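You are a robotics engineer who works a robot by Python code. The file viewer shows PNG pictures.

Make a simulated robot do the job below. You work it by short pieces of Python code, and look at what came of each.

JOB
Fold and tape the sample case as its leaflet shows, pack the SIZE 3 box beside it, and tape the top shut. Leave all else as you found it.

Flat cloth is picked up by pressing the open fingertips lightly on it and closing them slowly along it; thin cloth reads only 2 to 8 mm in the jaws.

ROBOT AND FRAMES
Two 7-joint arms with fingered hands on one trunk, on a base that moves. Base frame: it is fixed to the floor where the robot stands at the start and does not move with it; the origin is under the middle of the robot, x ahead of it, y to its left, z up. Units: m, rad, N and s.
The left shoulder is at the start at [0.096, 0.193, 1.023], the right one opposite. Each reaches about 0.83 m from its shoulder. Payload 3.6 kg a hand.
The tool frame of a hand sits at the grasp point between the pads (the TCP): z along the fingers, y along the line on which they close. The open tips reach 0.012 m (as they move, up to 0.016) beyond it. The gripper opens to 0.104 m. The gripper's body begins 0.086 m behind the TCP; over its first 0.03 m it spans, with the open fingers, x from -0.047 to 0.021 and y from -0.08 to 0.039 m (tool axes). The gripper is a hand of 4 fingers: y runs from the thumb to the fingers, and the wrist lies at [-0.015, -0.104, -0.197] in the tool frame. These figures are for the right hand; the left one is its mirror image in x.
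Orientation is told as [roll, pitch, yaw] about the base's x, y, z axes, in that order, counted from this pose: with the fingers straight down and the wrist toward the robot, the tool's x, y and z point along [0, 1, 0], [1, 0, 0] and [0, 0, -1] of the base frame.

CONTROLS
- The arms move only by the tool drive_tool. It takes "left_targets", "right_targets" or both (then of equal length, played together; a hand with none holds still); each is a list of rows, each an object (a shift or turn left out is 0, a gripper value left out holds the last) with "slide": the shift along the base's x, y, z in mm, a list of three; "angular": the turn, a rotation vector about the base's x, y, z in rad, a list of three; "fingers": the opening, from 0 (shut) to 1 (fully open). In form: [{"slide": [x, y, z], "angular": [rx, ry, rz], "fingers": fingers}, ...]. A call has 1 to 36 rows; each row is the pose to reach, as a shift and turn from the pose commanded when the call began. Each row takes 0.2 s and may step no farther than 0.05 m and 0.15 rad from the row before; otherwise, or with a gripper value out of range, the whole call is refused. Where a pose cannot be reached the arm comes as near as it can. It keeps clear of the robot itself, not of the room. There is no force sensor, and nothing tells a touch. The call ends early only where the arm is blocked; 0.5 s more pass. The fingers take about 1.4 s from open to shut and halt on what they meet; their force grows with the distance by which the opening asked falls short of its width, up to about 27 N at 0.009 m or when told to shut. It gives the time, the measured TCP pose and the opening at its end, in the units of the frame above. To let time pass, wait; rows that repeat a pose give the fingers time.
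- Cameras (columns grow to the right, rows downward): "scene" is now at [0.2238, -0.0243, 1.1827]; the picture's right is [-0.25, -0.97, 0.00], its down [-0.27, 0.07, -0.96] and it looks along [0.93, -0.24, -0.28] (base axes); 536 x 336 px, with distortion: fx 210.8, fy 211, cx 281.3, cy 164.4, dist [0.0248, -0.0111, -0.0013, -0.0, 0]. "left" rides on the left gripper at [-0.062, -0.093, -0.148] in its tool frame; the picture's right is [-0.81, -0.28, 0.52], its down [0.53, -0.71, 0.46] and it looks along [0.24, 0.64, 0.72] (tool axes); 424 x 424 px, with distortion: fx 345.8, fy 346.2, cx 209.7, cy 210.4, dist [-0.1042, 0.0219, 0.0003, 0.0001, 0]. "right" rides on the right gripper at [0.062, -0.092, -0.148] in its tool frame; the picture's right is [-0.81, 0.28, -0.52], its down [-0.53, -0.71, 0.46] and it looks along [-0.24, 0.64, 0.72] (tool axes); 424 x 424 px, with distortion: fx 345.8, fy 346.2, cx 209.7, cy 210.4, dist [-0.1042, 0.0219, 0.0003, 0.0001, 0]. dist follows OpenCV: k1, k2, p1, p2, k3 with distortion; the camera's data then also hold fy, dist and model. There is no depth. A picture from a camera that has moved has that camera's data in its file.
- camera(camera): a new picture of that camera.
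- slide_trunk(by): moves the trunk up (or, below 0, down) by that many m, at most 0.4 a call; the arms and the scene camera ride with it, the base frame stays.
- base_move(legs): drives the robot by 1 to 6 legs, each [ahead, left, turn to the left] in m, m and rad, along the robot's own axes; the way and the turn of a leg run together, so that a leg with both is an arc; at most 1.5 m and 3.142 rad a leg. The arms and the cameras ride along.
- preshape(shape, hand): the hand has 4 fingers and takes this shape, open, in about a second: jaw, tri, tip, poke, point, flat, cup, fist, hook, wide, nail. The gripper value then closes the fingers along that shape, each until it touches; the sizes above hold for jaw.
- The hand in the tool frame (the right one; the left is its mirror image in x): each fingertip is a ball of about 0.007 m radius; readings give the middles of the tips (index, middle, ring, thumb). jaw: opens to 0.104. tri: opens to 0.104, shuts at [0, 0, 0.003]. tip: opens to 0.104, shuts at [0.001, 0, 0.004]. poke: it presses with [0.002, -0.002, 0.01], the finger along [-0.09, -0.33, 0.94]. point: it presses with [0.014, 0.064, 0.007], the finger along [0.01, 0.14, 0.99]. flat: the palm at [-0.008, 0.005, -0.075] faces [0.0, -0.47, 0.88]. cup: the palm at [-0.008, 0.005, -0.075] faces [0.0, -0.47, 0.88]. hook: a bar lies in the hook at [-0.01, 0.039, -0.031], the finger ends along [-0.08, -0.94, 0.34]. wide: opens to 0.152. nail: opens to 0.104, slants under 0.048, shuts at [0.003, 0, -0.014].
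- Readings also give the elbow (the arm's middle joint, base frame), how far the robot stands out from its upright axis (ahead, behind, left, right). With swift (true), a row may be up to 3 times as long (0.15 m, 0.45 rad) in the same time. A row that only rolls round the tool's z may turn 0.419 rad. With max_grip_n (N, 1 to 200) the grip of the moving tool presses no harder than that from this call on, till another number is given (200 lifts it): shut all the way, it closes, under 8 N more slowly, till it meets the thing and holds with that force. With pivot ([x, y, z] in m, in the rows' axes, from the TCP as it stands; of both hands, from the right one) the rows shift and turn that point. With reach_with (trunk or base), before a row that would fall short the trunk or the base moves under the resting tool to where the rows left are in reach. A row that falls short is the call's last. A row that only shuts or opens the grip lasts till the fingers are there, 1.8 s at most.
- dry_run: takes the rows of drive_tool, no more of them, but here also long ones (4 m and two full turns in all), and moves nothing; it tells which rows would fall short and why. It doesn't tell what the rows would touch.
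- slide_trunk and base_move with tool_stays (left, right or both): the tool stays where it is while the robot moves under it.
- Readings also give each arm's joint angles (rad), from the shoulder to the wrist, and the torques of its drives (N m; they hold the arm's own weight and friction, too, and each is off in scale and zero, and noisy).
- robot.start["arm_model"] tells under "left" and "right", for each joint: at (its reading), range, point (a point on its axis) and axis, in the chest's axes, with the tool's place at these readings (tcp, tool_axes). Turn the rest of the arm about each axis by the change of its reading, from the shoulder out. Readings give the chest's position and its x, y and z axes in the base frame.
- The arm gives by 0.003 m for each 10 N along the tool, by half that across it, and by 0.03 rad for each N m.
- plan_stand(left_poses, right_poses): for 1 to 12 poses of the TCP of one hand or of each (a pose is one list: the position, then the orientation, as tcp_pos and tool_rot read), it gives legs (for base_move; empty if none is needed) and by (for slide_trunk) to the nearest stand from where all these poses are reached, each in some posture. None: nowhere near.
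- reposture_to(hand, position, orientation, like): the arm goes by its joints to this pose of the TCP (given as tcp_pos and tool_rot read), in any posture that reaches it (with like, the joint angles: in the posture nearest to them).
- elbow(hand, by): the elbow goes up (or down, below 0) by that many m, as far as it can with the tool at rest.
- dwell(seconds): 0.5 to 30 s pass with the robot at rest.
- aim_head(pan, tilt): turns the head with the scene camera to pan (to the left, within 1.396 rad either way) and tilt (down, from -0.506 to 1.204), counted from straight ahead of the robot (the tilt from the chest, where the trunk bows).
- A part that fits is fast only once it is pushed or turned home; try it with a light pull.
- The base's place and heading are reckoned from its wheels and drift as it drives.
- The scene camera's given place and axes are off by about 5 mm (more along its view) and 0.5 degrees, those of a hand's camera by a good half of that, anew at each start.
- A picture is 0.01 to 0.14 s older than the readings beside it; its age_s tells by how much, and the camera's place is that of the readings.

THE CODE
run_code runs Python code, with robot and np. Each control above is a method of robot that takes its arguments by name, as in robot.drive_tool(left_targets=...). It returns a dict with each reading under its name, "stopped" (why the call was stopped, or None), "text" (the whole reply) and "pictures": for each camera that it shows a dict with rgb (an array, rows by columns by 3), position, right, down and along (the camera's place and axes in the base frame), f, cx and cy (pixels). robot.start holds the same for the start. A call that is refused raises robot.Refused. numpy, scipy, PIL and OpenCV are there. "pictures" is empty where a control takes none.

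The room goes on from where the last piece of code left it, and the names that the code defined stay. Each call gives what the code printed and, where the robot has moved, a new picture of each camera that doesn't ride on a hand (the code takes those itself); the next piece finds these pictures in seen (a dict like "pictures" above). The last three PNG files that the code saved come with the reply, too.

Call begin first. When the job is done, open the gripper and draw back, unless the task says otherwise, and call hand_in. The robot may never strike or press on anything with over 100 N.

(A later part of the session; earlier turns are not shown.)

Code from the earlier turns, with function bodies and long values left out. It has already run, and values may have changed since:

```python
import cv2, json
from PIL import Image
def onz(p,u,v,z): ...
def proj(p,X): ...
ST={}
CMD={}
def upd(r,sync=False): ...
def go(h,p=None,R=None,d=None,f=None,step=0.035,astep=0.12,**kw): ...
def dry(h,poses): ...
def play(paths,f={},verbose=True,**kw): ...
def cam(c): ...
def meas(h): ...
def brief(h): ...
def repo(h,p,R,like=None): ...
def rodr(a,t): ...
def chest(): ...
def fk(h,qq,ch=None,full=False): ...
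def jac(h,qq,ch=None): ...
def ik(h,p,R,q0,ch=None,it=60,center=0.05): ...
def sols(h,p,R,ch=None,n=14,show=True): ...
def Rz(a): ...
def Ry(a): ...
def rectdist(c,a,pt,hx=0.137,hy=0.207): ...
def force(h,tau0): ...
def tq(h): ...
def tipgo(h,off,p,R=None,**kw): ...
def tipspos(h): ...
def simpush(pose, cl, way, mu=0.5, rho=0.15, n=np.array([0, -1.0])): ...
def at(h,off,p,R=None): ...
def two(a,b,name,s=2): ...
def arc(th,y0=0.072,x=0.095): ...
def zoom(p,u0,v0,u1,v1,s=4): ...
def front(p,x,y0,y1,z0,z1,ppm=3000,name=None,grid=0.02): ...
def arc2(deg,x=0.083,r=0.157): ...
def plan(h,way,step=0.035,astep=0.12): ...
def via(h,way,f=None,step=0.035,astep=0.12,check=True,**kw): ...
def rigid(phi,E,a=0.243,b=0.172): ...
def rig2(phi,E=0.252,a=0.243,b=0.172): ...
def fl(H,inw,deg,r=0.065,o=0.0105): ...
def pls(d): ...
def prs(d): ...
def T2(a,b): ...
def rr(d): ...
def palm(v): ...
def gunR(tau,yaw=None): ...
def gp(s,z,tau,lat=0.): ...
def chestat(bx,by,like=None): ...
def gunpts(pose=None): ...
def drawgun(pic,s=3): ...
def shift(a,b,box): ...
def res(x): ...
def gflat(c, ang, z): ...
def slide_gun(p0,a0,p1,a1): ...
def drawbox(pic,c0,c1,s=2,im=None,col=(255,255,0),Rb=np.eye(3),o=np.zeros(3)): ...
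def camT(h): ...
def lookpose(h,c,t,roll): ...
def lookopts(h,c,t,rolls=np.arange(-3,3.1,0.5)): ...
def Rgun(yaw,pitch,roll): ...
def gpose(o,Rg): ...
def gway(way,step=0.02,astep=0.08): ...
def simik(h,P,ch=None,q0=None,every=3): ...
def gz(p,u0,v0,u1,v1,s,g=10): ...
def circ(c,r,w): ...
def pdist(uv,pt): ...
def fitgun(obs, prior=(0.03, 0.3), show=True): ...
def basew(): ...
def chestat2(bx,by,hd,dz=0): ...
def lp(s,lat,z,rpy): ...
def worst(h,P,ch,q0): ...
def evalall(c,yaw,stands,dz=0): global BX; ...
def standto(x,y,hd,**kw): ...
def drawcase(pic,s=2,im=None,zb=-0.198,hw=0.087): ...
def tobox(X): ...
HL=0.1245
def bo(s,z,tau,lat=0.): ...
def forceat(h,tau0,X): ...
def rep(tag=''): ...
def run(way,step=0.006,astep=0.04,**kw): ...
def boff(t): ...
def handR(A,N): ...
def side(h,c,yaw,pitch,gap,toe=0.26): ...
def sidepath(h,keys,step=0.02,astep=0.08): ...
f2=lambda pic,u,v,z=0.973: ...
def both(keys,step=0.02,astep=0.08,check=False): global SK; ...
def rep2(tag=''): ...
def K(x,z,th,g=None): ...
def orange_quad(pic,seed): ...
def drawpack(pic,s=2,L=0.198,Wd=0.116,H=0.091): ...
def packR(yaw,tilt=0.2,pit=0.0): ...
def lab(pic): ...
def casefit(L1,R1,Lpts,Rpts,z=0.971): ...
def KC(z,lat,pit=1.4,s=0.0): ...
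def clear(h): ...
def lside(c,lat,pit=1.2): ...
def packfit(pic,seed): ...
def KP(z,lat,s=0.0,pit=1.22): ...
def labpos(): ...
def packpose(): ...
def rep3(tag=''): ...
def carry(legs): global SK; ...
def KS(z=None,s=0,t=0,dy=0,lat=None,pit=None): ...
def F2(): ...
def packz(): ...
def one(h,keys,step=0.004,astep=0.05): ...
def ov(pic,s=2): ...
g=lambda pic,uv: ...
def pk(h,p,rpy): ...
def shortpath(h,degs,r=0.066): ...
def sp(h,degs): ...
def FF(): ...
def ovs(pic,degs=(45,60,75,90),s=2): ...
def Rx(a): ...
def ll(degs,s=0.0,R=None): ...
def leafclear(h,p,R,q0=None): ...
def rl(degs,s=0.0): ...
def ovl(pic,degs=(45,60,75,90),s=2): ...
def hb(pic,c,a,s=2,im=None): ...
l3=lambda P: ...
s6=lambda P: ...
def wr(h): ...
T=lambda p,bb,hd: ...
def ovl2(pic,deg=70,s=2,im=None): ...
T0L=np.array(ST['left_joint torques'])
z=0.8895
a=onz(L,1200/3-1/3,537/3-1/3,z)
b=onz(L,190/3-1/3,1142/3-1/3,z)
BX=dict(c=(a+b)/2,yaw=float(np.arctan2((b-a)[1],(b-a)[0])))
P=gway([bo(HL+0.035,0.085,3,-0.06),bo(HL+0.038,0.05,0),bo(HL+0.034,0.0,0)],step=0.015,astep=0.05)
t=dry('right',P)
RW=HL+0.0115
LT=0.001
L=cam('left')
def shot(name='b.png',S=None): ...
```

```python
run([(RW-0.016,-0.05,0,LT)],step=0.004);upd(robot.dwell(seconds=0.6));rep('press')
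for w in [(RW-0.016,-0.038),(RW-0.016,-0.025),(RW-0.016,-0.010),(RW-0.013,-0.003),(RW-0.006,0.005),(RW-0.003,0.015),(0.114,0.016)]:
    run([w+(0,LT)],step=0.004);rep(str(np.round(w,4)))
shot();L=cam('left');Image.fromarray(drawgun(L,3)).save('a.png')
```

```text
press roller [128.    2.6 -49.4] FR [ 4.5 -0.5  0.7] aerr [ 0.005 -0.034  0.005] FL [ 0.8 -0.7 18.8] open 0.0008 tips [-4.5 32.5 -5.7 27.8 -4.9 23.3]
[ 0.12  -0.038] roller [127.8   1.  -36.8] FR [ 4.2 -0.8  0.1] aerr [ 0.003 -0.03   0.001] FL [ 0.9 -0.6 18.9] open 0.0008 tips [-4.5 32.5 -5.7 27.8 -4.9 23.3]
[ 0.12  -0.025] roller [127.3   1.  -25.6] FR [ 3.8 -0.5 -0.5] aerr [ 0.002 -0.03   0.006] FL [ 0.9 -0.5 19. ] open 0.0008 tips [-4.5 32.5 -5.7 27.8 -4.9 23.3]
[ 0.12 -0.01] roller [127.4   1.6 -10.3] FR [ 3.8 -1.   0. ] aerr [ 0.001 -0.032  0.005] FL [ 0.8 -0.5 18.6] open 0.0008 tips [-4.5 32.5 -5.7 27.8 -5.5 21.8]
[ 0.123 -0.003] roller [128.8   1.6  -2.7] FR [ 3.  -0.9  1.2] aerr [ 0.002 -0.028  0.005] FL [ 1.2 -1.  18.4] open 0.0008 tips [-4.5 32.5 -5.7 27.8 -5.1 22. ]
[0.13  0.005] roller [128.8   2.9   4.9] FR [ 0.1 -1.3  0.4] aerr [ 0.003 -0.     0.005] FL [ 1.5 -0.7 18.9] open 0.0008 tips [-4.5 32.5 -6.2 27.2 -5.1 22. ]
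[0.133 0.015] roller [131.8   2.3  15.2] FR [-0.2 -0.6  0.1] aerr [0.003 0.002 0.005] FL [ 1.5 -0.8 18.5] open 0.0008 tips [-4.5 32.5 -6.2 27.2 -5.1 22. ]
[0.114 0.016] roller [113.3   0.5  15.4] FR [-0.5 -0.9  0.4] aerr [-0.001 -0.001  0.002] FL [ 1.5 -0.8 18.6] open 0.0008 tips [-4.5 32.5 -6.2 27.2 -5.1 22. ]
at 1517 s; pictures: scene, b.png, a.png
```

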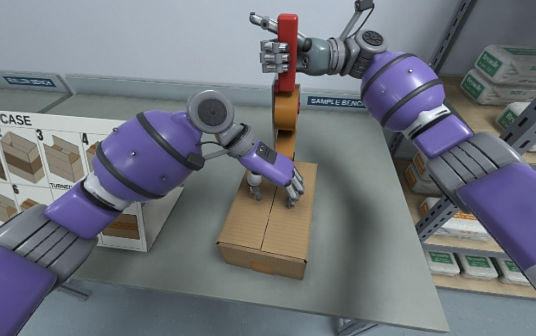

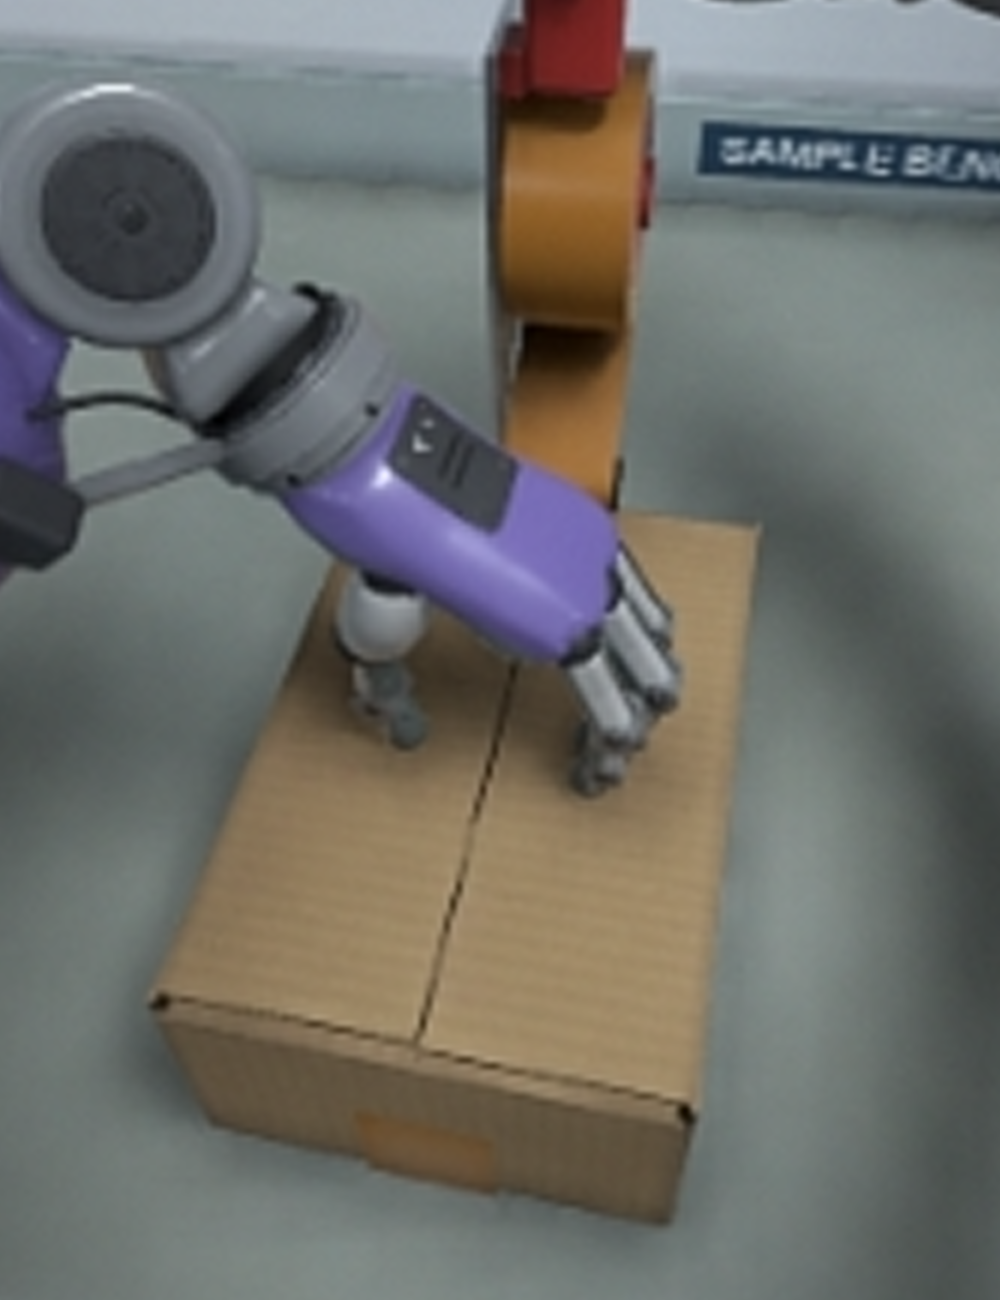

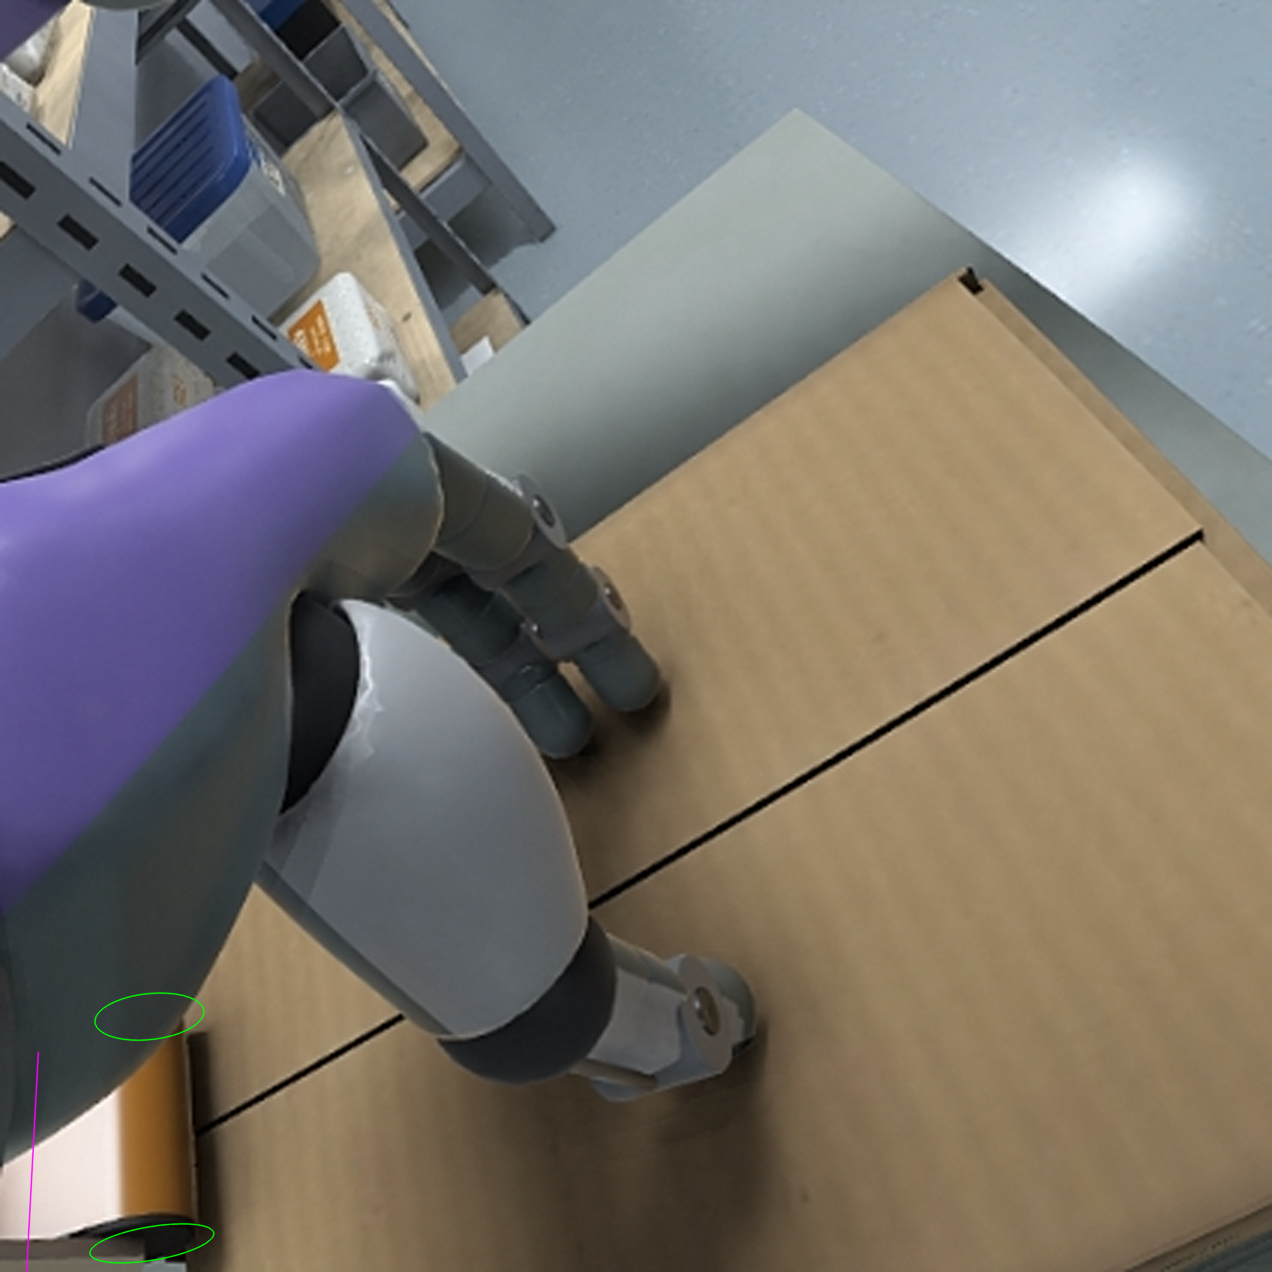

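```python
run([(0.110,0.016,0,LT)],step=0.004);T0R=np.array(ST['right_joint torques'])
def FZ(): return (forceat('right',T0R,gunpts()[0])@Rz(BX['yaw']))
for z in (0.012,0.010,0.008,0.006,0.004,0.002):
    run([(0.110,z,0,LT)],step=0.002);rep(str(z))
    if FZ()[2]>8: break
ZR=z
for s,t in ((0.095,0),(0.078,1),(0.062,2)):
    run([(s,ZR,t,LT)],step=0.004);rep(str(s))
shot();L=cam('left');Image.fromarray(drawgun(L,3)).save('a.png')
```

```text
0.012 roller [108.8   1.9  12.3] FR [-0.3  0.5 -1.1] aerr [0.    0.001 0.005] FL [ 1.4 -0.9 18.5] open 0.0008 tips [-4.5 32.5 -6.2 27.2 -5.1 22. ]
0.01 roller [108.8   0.7  10.8] FR [ 0.1 -0.1 -0.2] aerr [-0.001 -0.001  0.004] FL [ 1.7 -0.7 18.9] open 0.0008 tips [-4.5 32.5 -6.2 27.2 -5.1 22. ]
0.008 roller [110.5   0.3   9.3] FR [0.2 0.1 3.5] aerr [ 0.001 -0.002  0.003] FL [ 1.5 -0.6 19. ] open 0.0008 tips [-4.5 32.5 -6.2 27.2 -5.1 22. ]
0.006 roller [112.2   0.9  10.3] FR [0.3 0.9 7.8] aerr [-0.003 -0.009  0.005] FL [ 1.8 -0.5 18.9] open 0.0008 tips [-4.5 32.5 -6.2 27.2 -5.1 22. ]
0.004 roller [112.1  -1.1   9.3] FR [ 0.1  1.3 11.8] aerr [-0.005 -0.018  0.005] FL [ 2.5 -0.9 18.1] open 0.0008 tips [-4.5 32.5 -6.2 27.2 -5.1 22. ]
0.095 roller [98.7 -0.4  9.8] FR [ 1.5  0.9 12.9] aerr [-0.007 -0.03   0.003] FL [ 2.4 -0.8 18.3] open 0.0008 tips [-4.5 32.5 -6.2 27.2 -5.1 22. ]
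0.078 roller [85.2  0.1  9.5] FR [ 1.3 -0.5 13.5] aerr [-0.007 -0.035  0.004] FL [ 1.8  0.1 18.8] open 0.0008 tips [-4.5 32.5 -6.2 27.2 -5.1 22. ]
0.062 roller [68.4 -2.4  9. ] FR [ 1.6 -0.2 12.2] aerr [-0.009 -0.037  0.004] FL [ 2.1 -1.2 17.3] open 0.0008 tips [-4.5 32.5 -6.2 27.2 -5.1 22. ]
at 1524 s; pictures: scene, b.png, a.png
```

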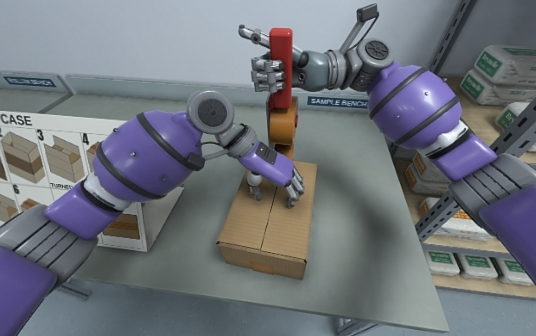

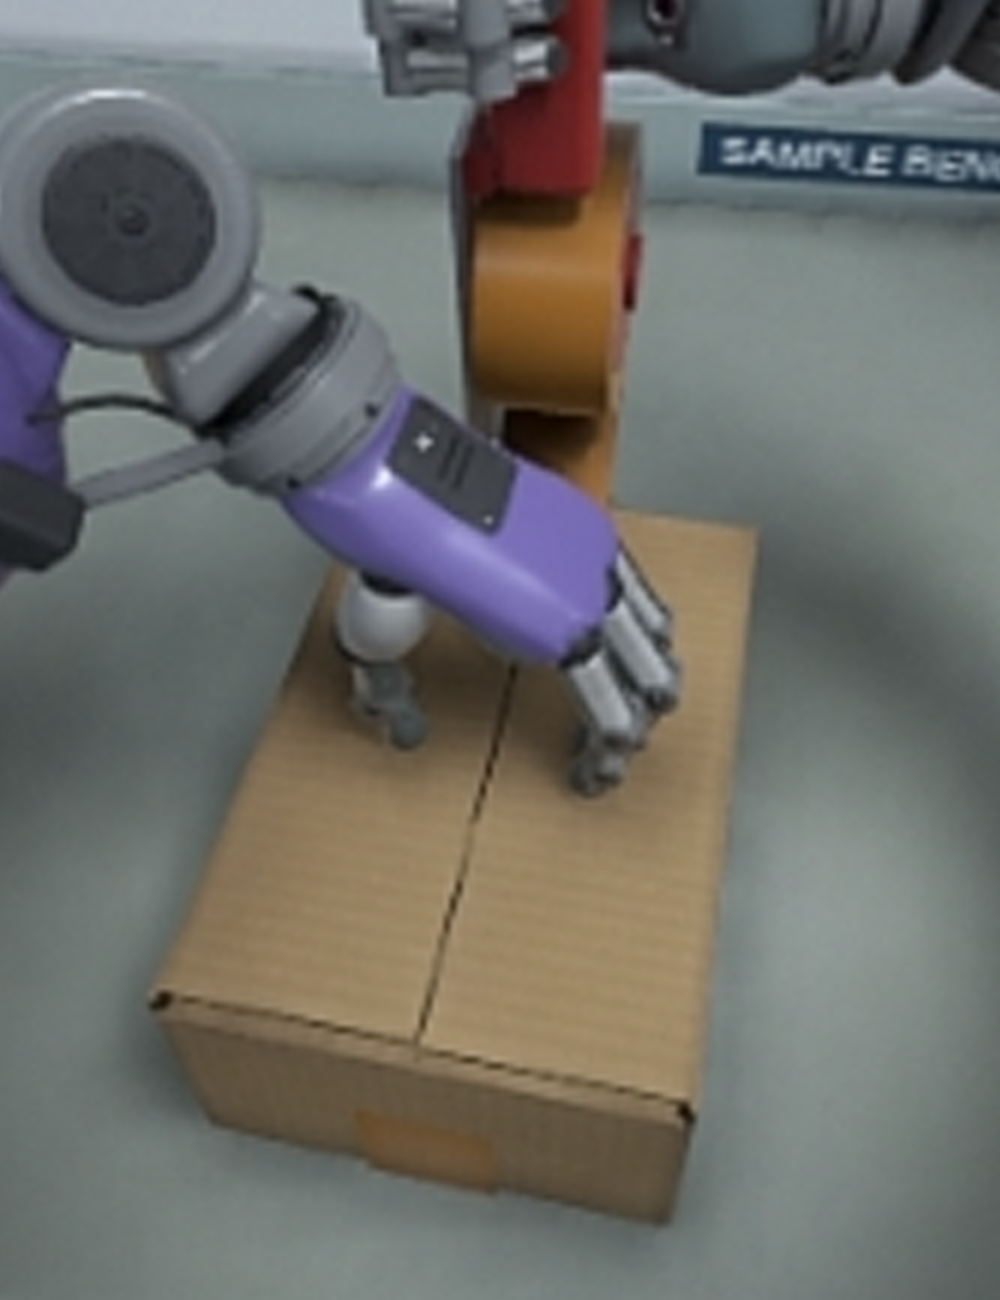

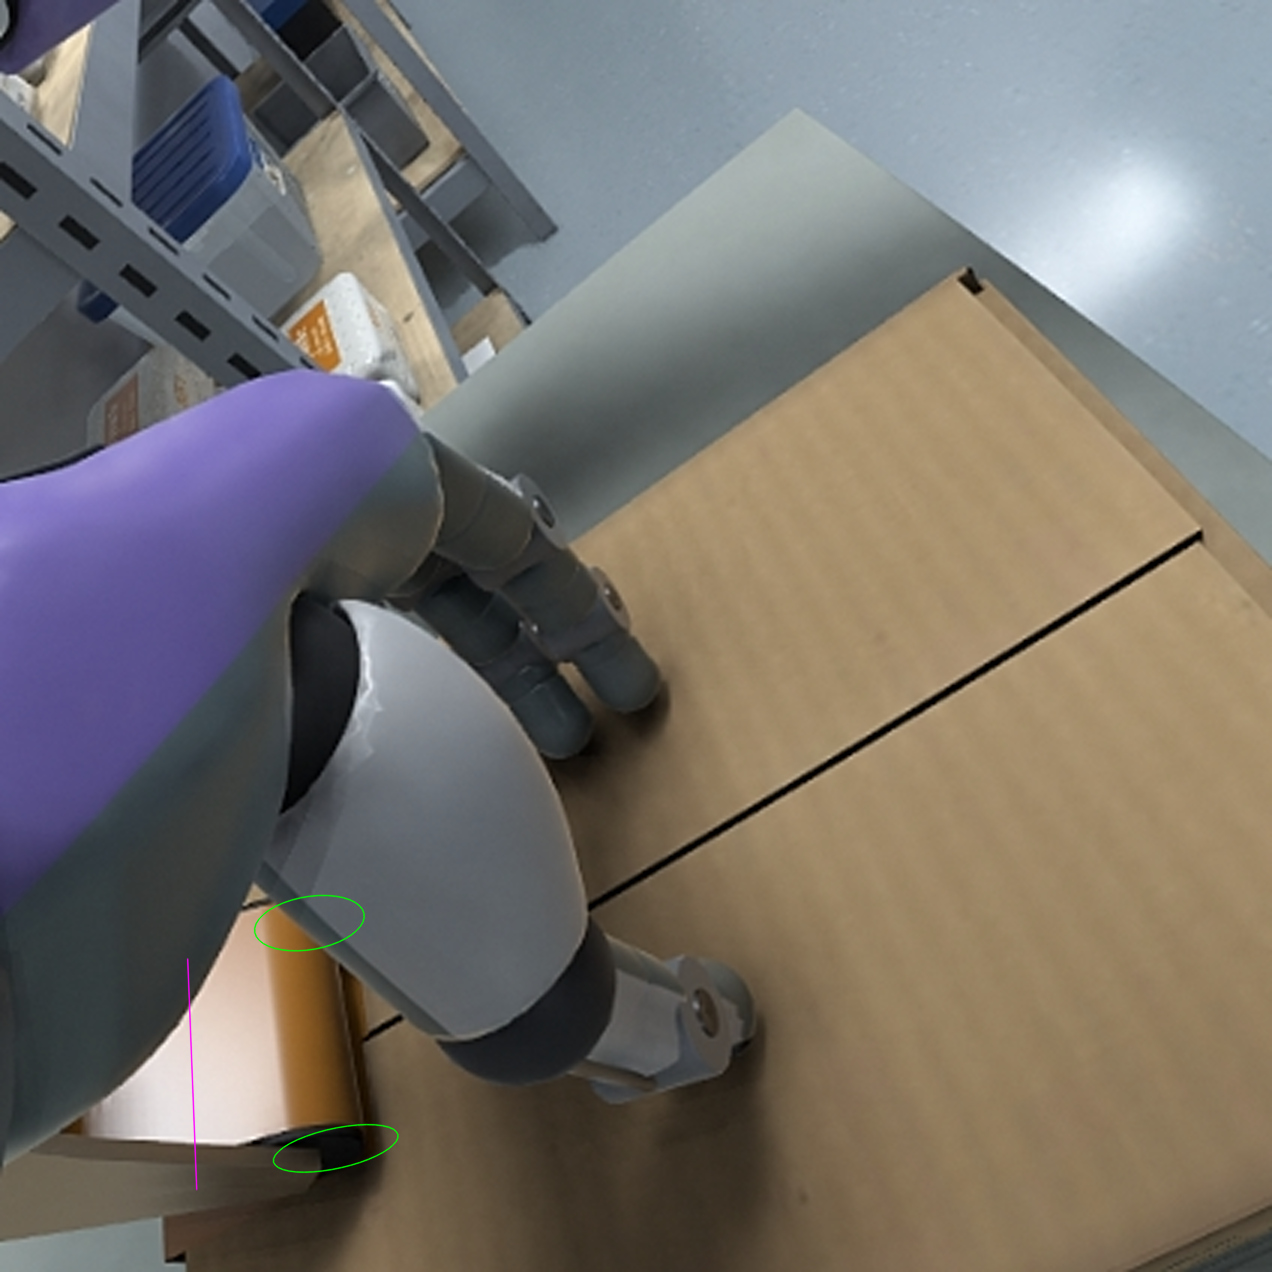

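```python
ZR=0.005;run([(0.062,ZR,2,LT)])
via('left',[lp(-0.018,0.002,0.04,[0,0,-1.57])],step=0.012,verbose=False)
p,Rr=lp(-0.02,0.13,0.09,[0,-0.1,-1.0]);print(leafclear('left',p,Rr))
via('left',[lp(-0.025,0.04,0.08,[0,0,-1.5]),(p,Rr)],step=0.025);rep()
shot();L=cam('left');Image.fromarray(drawcase(L,3,drawgun(L,3),zb=-0.107,hw=0.085)).save('a.png')
```

```text
([0.147, 0.117], array([0.11, 0.6 , 1.17]), 0.58, 0.0)
left: p=[0.1599 0.4873 0.9809] rpy=[ 0.004 -0.106 -1.051] open=0.052 err=[-1.3 -0.7  1.4] aerr=[-0.003 -0.006  0.001]
 roller [68.4 -1.  10. ] FR [ 0.8  0.5 11.4] aerr [-0.009 -0.028  0.005] FL [ 0.8 -3.2 -0.9] open 0.0008 tips [-4.5 32.5 -6.2 27.2 -5.1 22. ]
at 1529 s; pictures: scene, b.png, a.png
```

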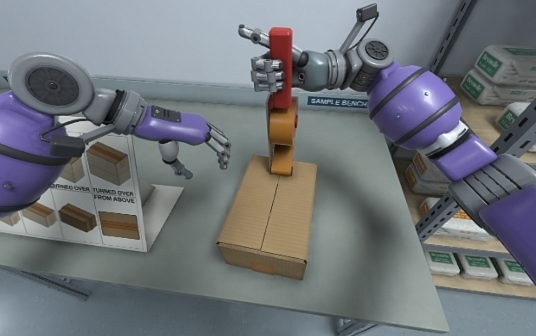

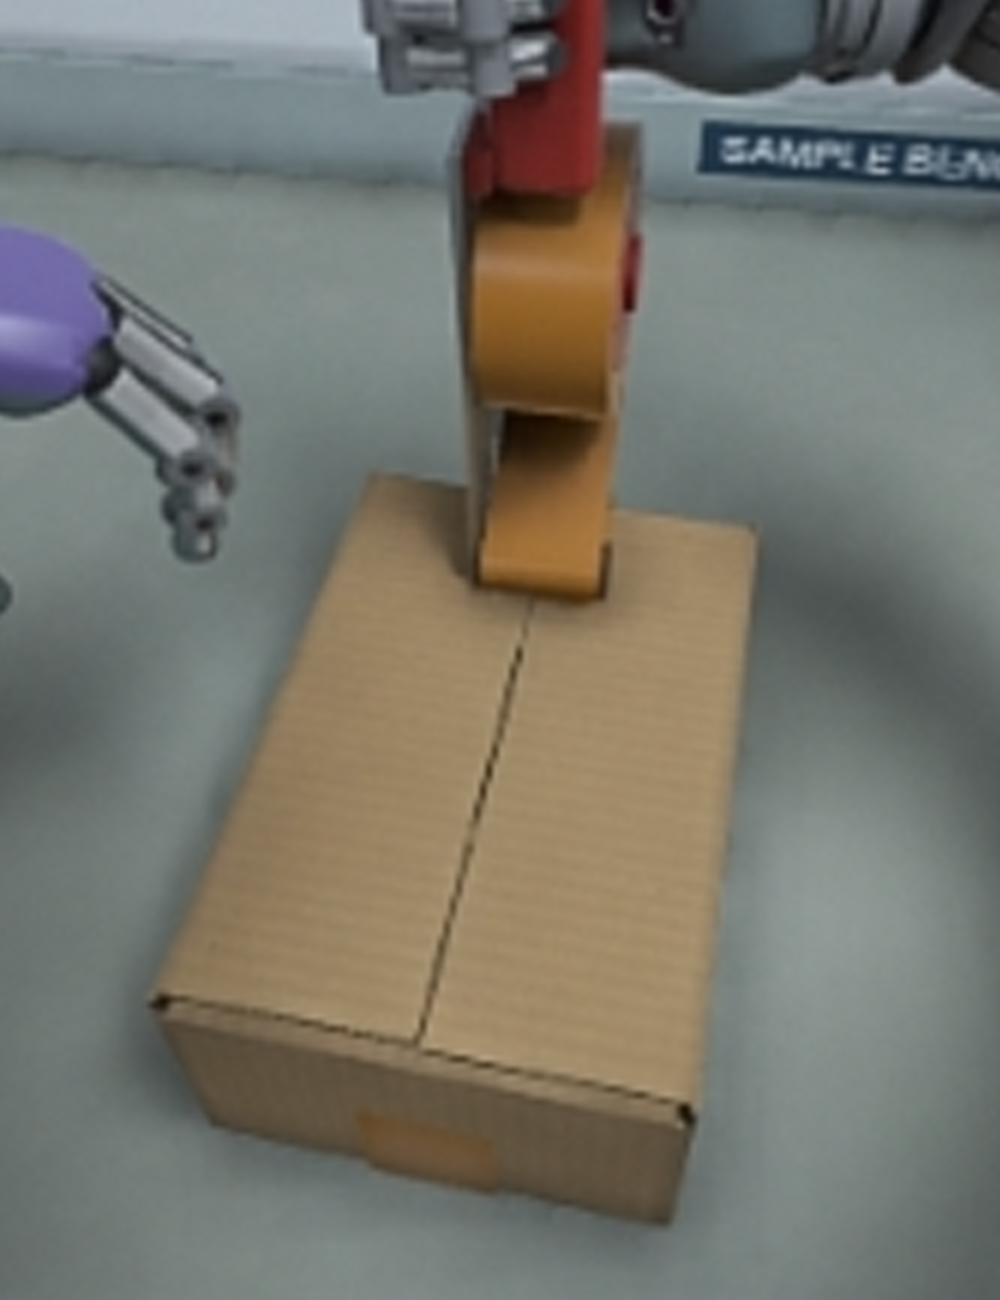

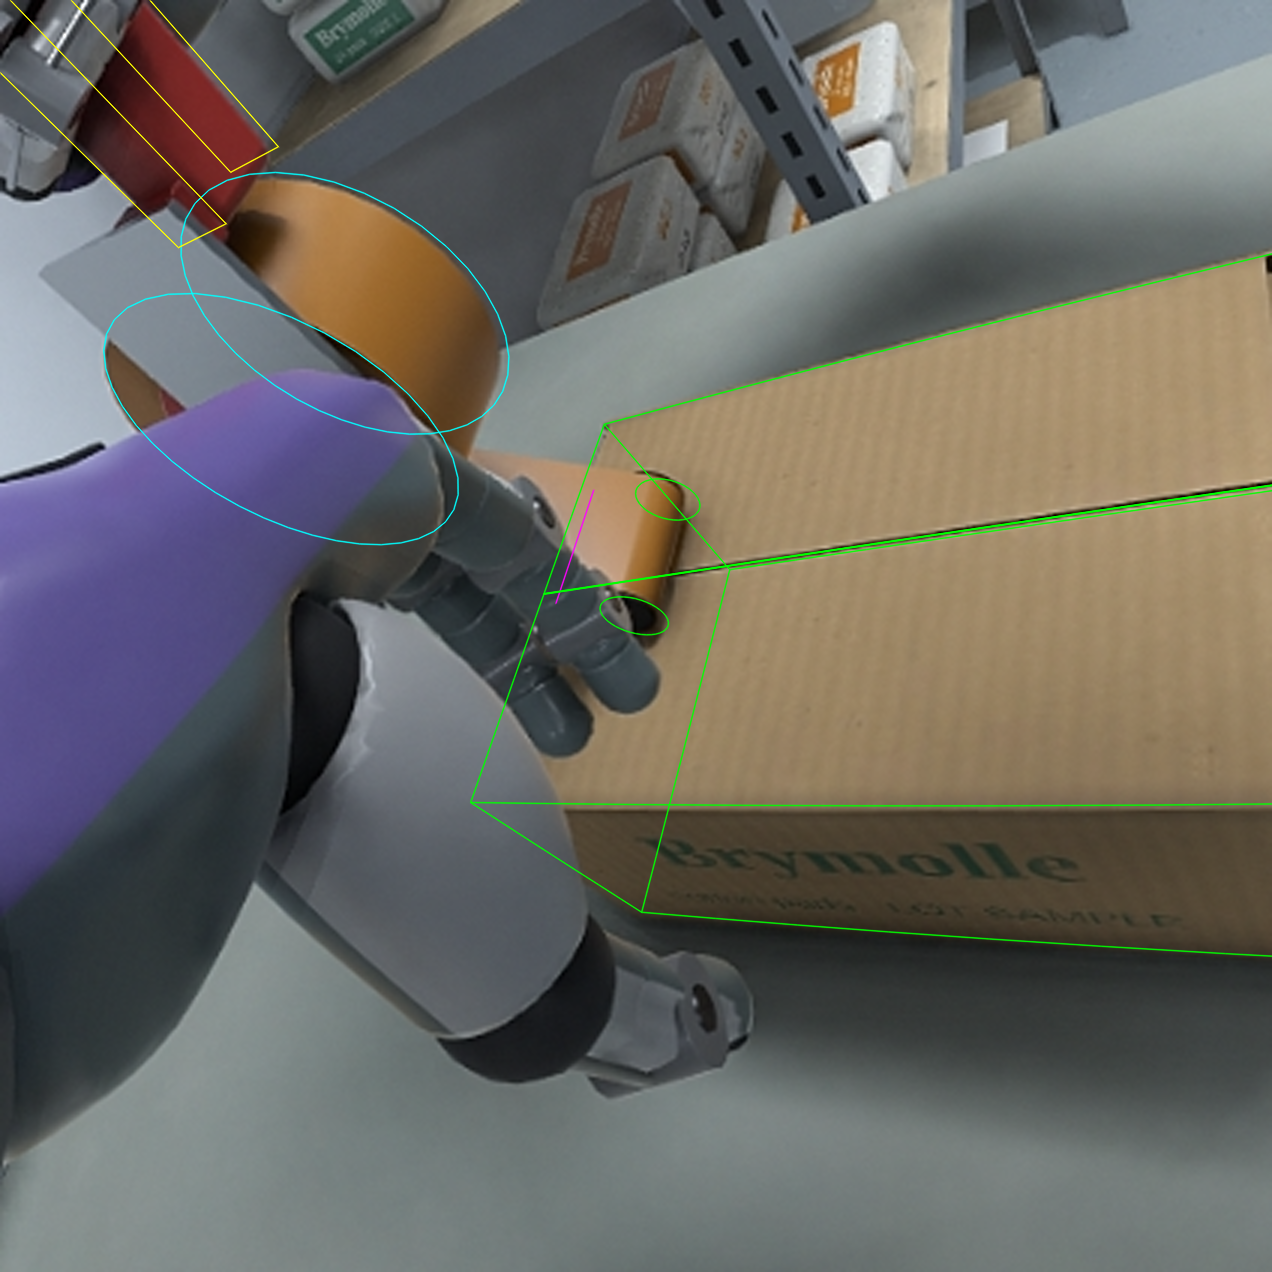

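```python
for s,t,lt in ((0.04,3,0.0025),(0.015,5,0.004),(-0.01,7,0.004),(-0.035,9,0.004),(-0.06,11,0.004)):
    ok=run([(s,ZR,t,lt)],step=0.004);rep(str(s))
    f=FZ()[2]
    if f<7: ZR-=0.001
    if not ok: break
LT=0.004
print(np.round(ST['right_joint angles'],2))
shot();L=cam('left');Image.fromarray(drawcase(L,3,drawgun(L,3),zb=-0.107,hw=0.085)).save('a.png')
```

```text
0.04 roller [45.6  3.4  8.6] FR [ 0.3  0.  14.6] aerr [-0.003 -0.027  0.002] FL [ 0.8 -3.2 -0.7] open 0.0008 tips [-4.5 32.5 -6.2 27.2 -5.1 22. ]
0.015 roller [22.9  2.7  8.5] FR [ 0.5 -1.  16.1] aerr [-0.009 -0.032 -0.   ] FL [ 1.3 -3.6 -1.3] open 0.0008 tips [-4.5 32.5 -6.2 27.2 -5.1 22. ]
-0.01 roller [-3.7  4.3  9.5] FR [ 0.9 -2.3 14.6] aerr [-0.002 -0.026 -0.002] FL [ 1.1 -3.3 -1. ] open 0.0008 tips [-4.5 32.5 -6.2 27.2 -5.1 22. ]
-0.035 roller [-29.4   3.2   6.9] FR [ 0.9 -3.9 16.4] aerr [-0.004 -0.029 -0.001] FL [ 1.1 -3.3 -0.9] open 0.0008 tips [-4.5 32.5 -6.2 27.2 -5.1 22. ]
-0.06 roller [-53.2   1.8   7.6] FR [ 0.6 -5.4 16.8] aerr [-0.007 -0.027 -0.002] FL [ 1.  -3.5 -1.4] open 0.0008 tips [-4.5 32.5 -6.2 27.2 -5.1 22. ]
[ 1.31  0.78 -0.78  2.18  2.16 -0.74  0.83]
at 1538 s; pictures: scene, b.png, a.png
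```

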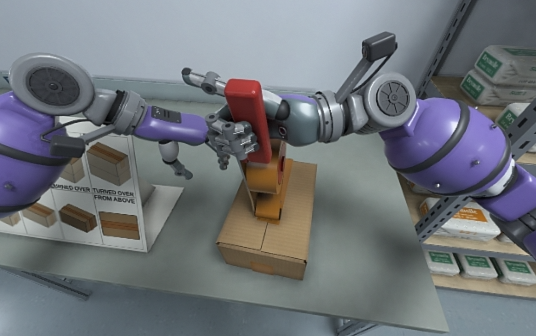

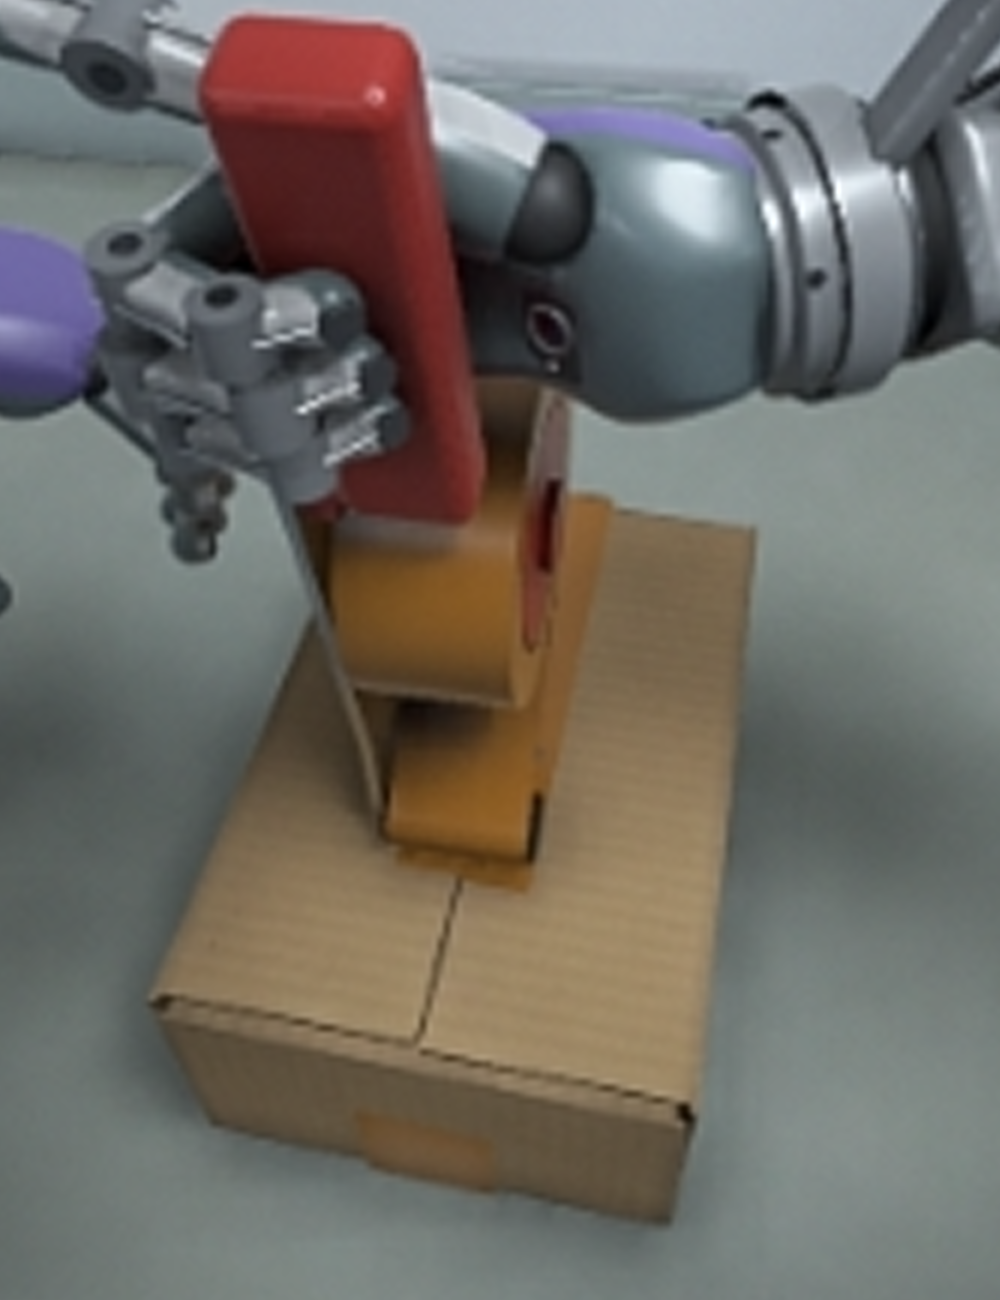

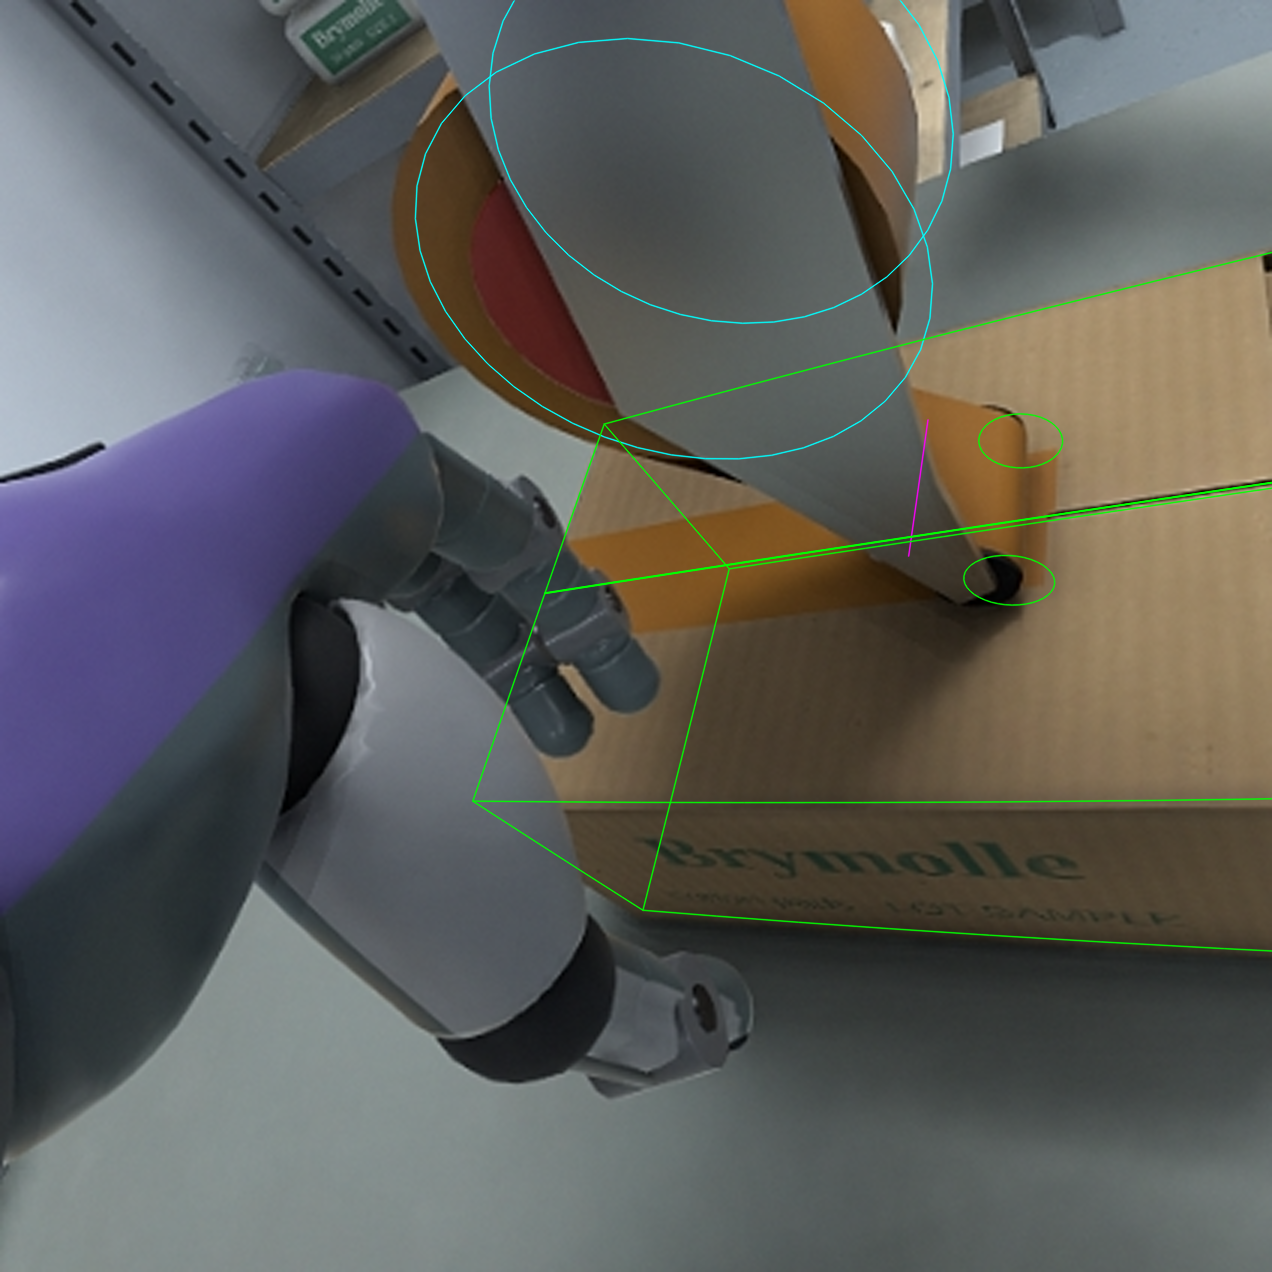

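```python
ZR=0.0075;run([(-0.06,ZR,11,0.003)],step=0.002);rep()
way=[(-0.06,0.008,11),(-0.09,0.005,25),(-0.122,0.003,35),(-0.134,0.0,55),(-0.13,-0.015,70),(-0.128,-0.048,72),(-0.135,-0.057,45),(-0.14,-0.057,27),(-0.165,-0.057,27)]
P=[gp(*w) for w in way];qR=np.array(ST['right_joint angles']);qL=np.array(ST['left_joint angles'])
for st in((-0.453,0.2655,0.078,0),(-0.43,0.2655,0.078,0),(-0.453,0.30,0.05,0),(-0.47,0.28,0.05,0)):
    ch=chestat2(*st);qq=qR.copy();out=[]
    for p,Rr in P:
        qq,e,mg,pts=ik('right',p,Rr,qq,ch);out.append((round(mg,2) if e<0.002 else -round(e,3),round(float(qq[3]),2)))
    ql,e,mg,pts=ik('left',*lp(-0.0,0.008,0.005,[0,0,-1.25]),qL,ch);ql2,e2,mg2,pts=ik('left',*CMD['left'],qL,ch)
    print(st,out,'left',round(mg,2),round(e,3),ql.round(2),round(mg2,2))
```

```text
roller [-56.    1.4   7.9] FR [ 0.7 -5.  14.4] aerr [-0.008 -0.018 -0.001] FL [ 1.  -3.2 -1. ] open 0.0008 tips [-4.5 32.5 -6.2 27.2 -5.1 22. ]
(-0.453, 0.2655, 0.078, 0) [(0.51, 1.02), (0.64, 1.56), (0.62, 1.89), (0.3, 2.21), (0.21, 2.3), (0.27, 2.24), (0.47, 2.04), (0.73, 1.79), (0.62, 1.89)] left 0.65 0.0 [ 1.64  0.28 -0.86  0.93  1.41 -1.36 -0.95] 0.63
(-0.43, 0.2655, 0.078, 0) [(0.55, 1.19), (0.66, 1.67), (0.53, 1.99), (0.22, 2.29), (0.15, 2.37), (0.21, 2.31), (0.39, 2.13), (0.63, 1.88), (0.53, 1.98)] left 0.66 0.0 [ 1.59  0.36 -0.88  1.12  1.42 -1.35 -0.85] 0.64
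(-0.453, 0.3, 0.05, 0) [(0.48, 1.03), (0.64, 1.58), (0.6, 1.91), (0.27, 2.25), (0.18, 2.34), (0.23, 2.28), (0.44, 2.07), (0.71, 1.81), (0.6, 1.91)] left 0.67 0.0 [ 1.63  0.26 -0.87  0.97  1.38 -1.33 -0.87] 0.65
(-0.47, 0.28, 0.05, 0) [(0.45, 0.85), (0.62, 1.46), (0.7, 1.82), (0.36, 2.16), (0.26, 2.25), (0.31, 2.2), (0.53, 1.98), (0.72, 1.71), (0.7, 1.81)] left 0.64 0.0 [ 1.68  0.24 -0.86  0.81  1.41 -1.34 -0.99] 0.63
at 1538 s; pictures: scene
```

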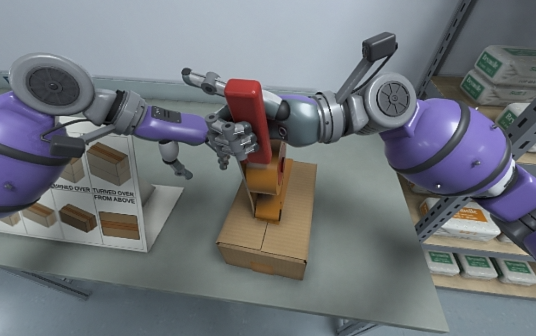

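```python
o0=gunpts()[0];cR=CMD['right'];cL=CMD['left'];mR=meas('right');mL=meas('left')
r=standto(-0.453,0.268,0.075,tool_stays='both')
print(brief('right'),brief('left'));print('moved',(meas('right')[0]-mR[0])*1000,(meas('left')[0]-mL[0])*1000,tobox(gunpts()[0]))
print(np.round(ST['right_joint angles'],2),np.round(ST['left_joint angles'],2))
upd(robot.aim_head(pan=0.0,tilt=0.7))
shot();L=cam('left');Image.fromarray(drawcase(L,3,drawgun(L,3),zb=-0.107,hw=0.085)).save('a.png')
```

```text
None []
base [-0.4459  0.2662] 0.067 chest [-0.3932  0.2736  1.1759] bow 0.49 travel [-0.4, 0.136] elbows [-0.1488  0.6443  1.0684] [-0.0644  0.0639  1.0664]
right: p=[0.0545 0.3988 1.1426] rpy=[1.574 0.087 1.062] open=0.0008 err=[ 6.5 -2.2  0.5] aerr=[-0.005 -0.012 -0.004] left: p=[0.1688 0.4846 0.9803] rpy=[ 0.008 -0.103 -1.059] open=0.052 err=[ 7.5 -3.3  0.8] aerr=[ 0.001 -0.008 -0.006]
moved [ 6.9614 -2.7054  1.7   ] [ 8.9799 -2.8304 -0.7   ] [-0.0504 -0.0001  0.009 ]
[ 1.67  0.2  -0.82  1.02  2.32 -1.38  0.39] [ 1.61  0.6  -0.67  1.22  1.48 -1.42 -0.74]
at 1546 s; pictures: scene, b.png, a.png
```

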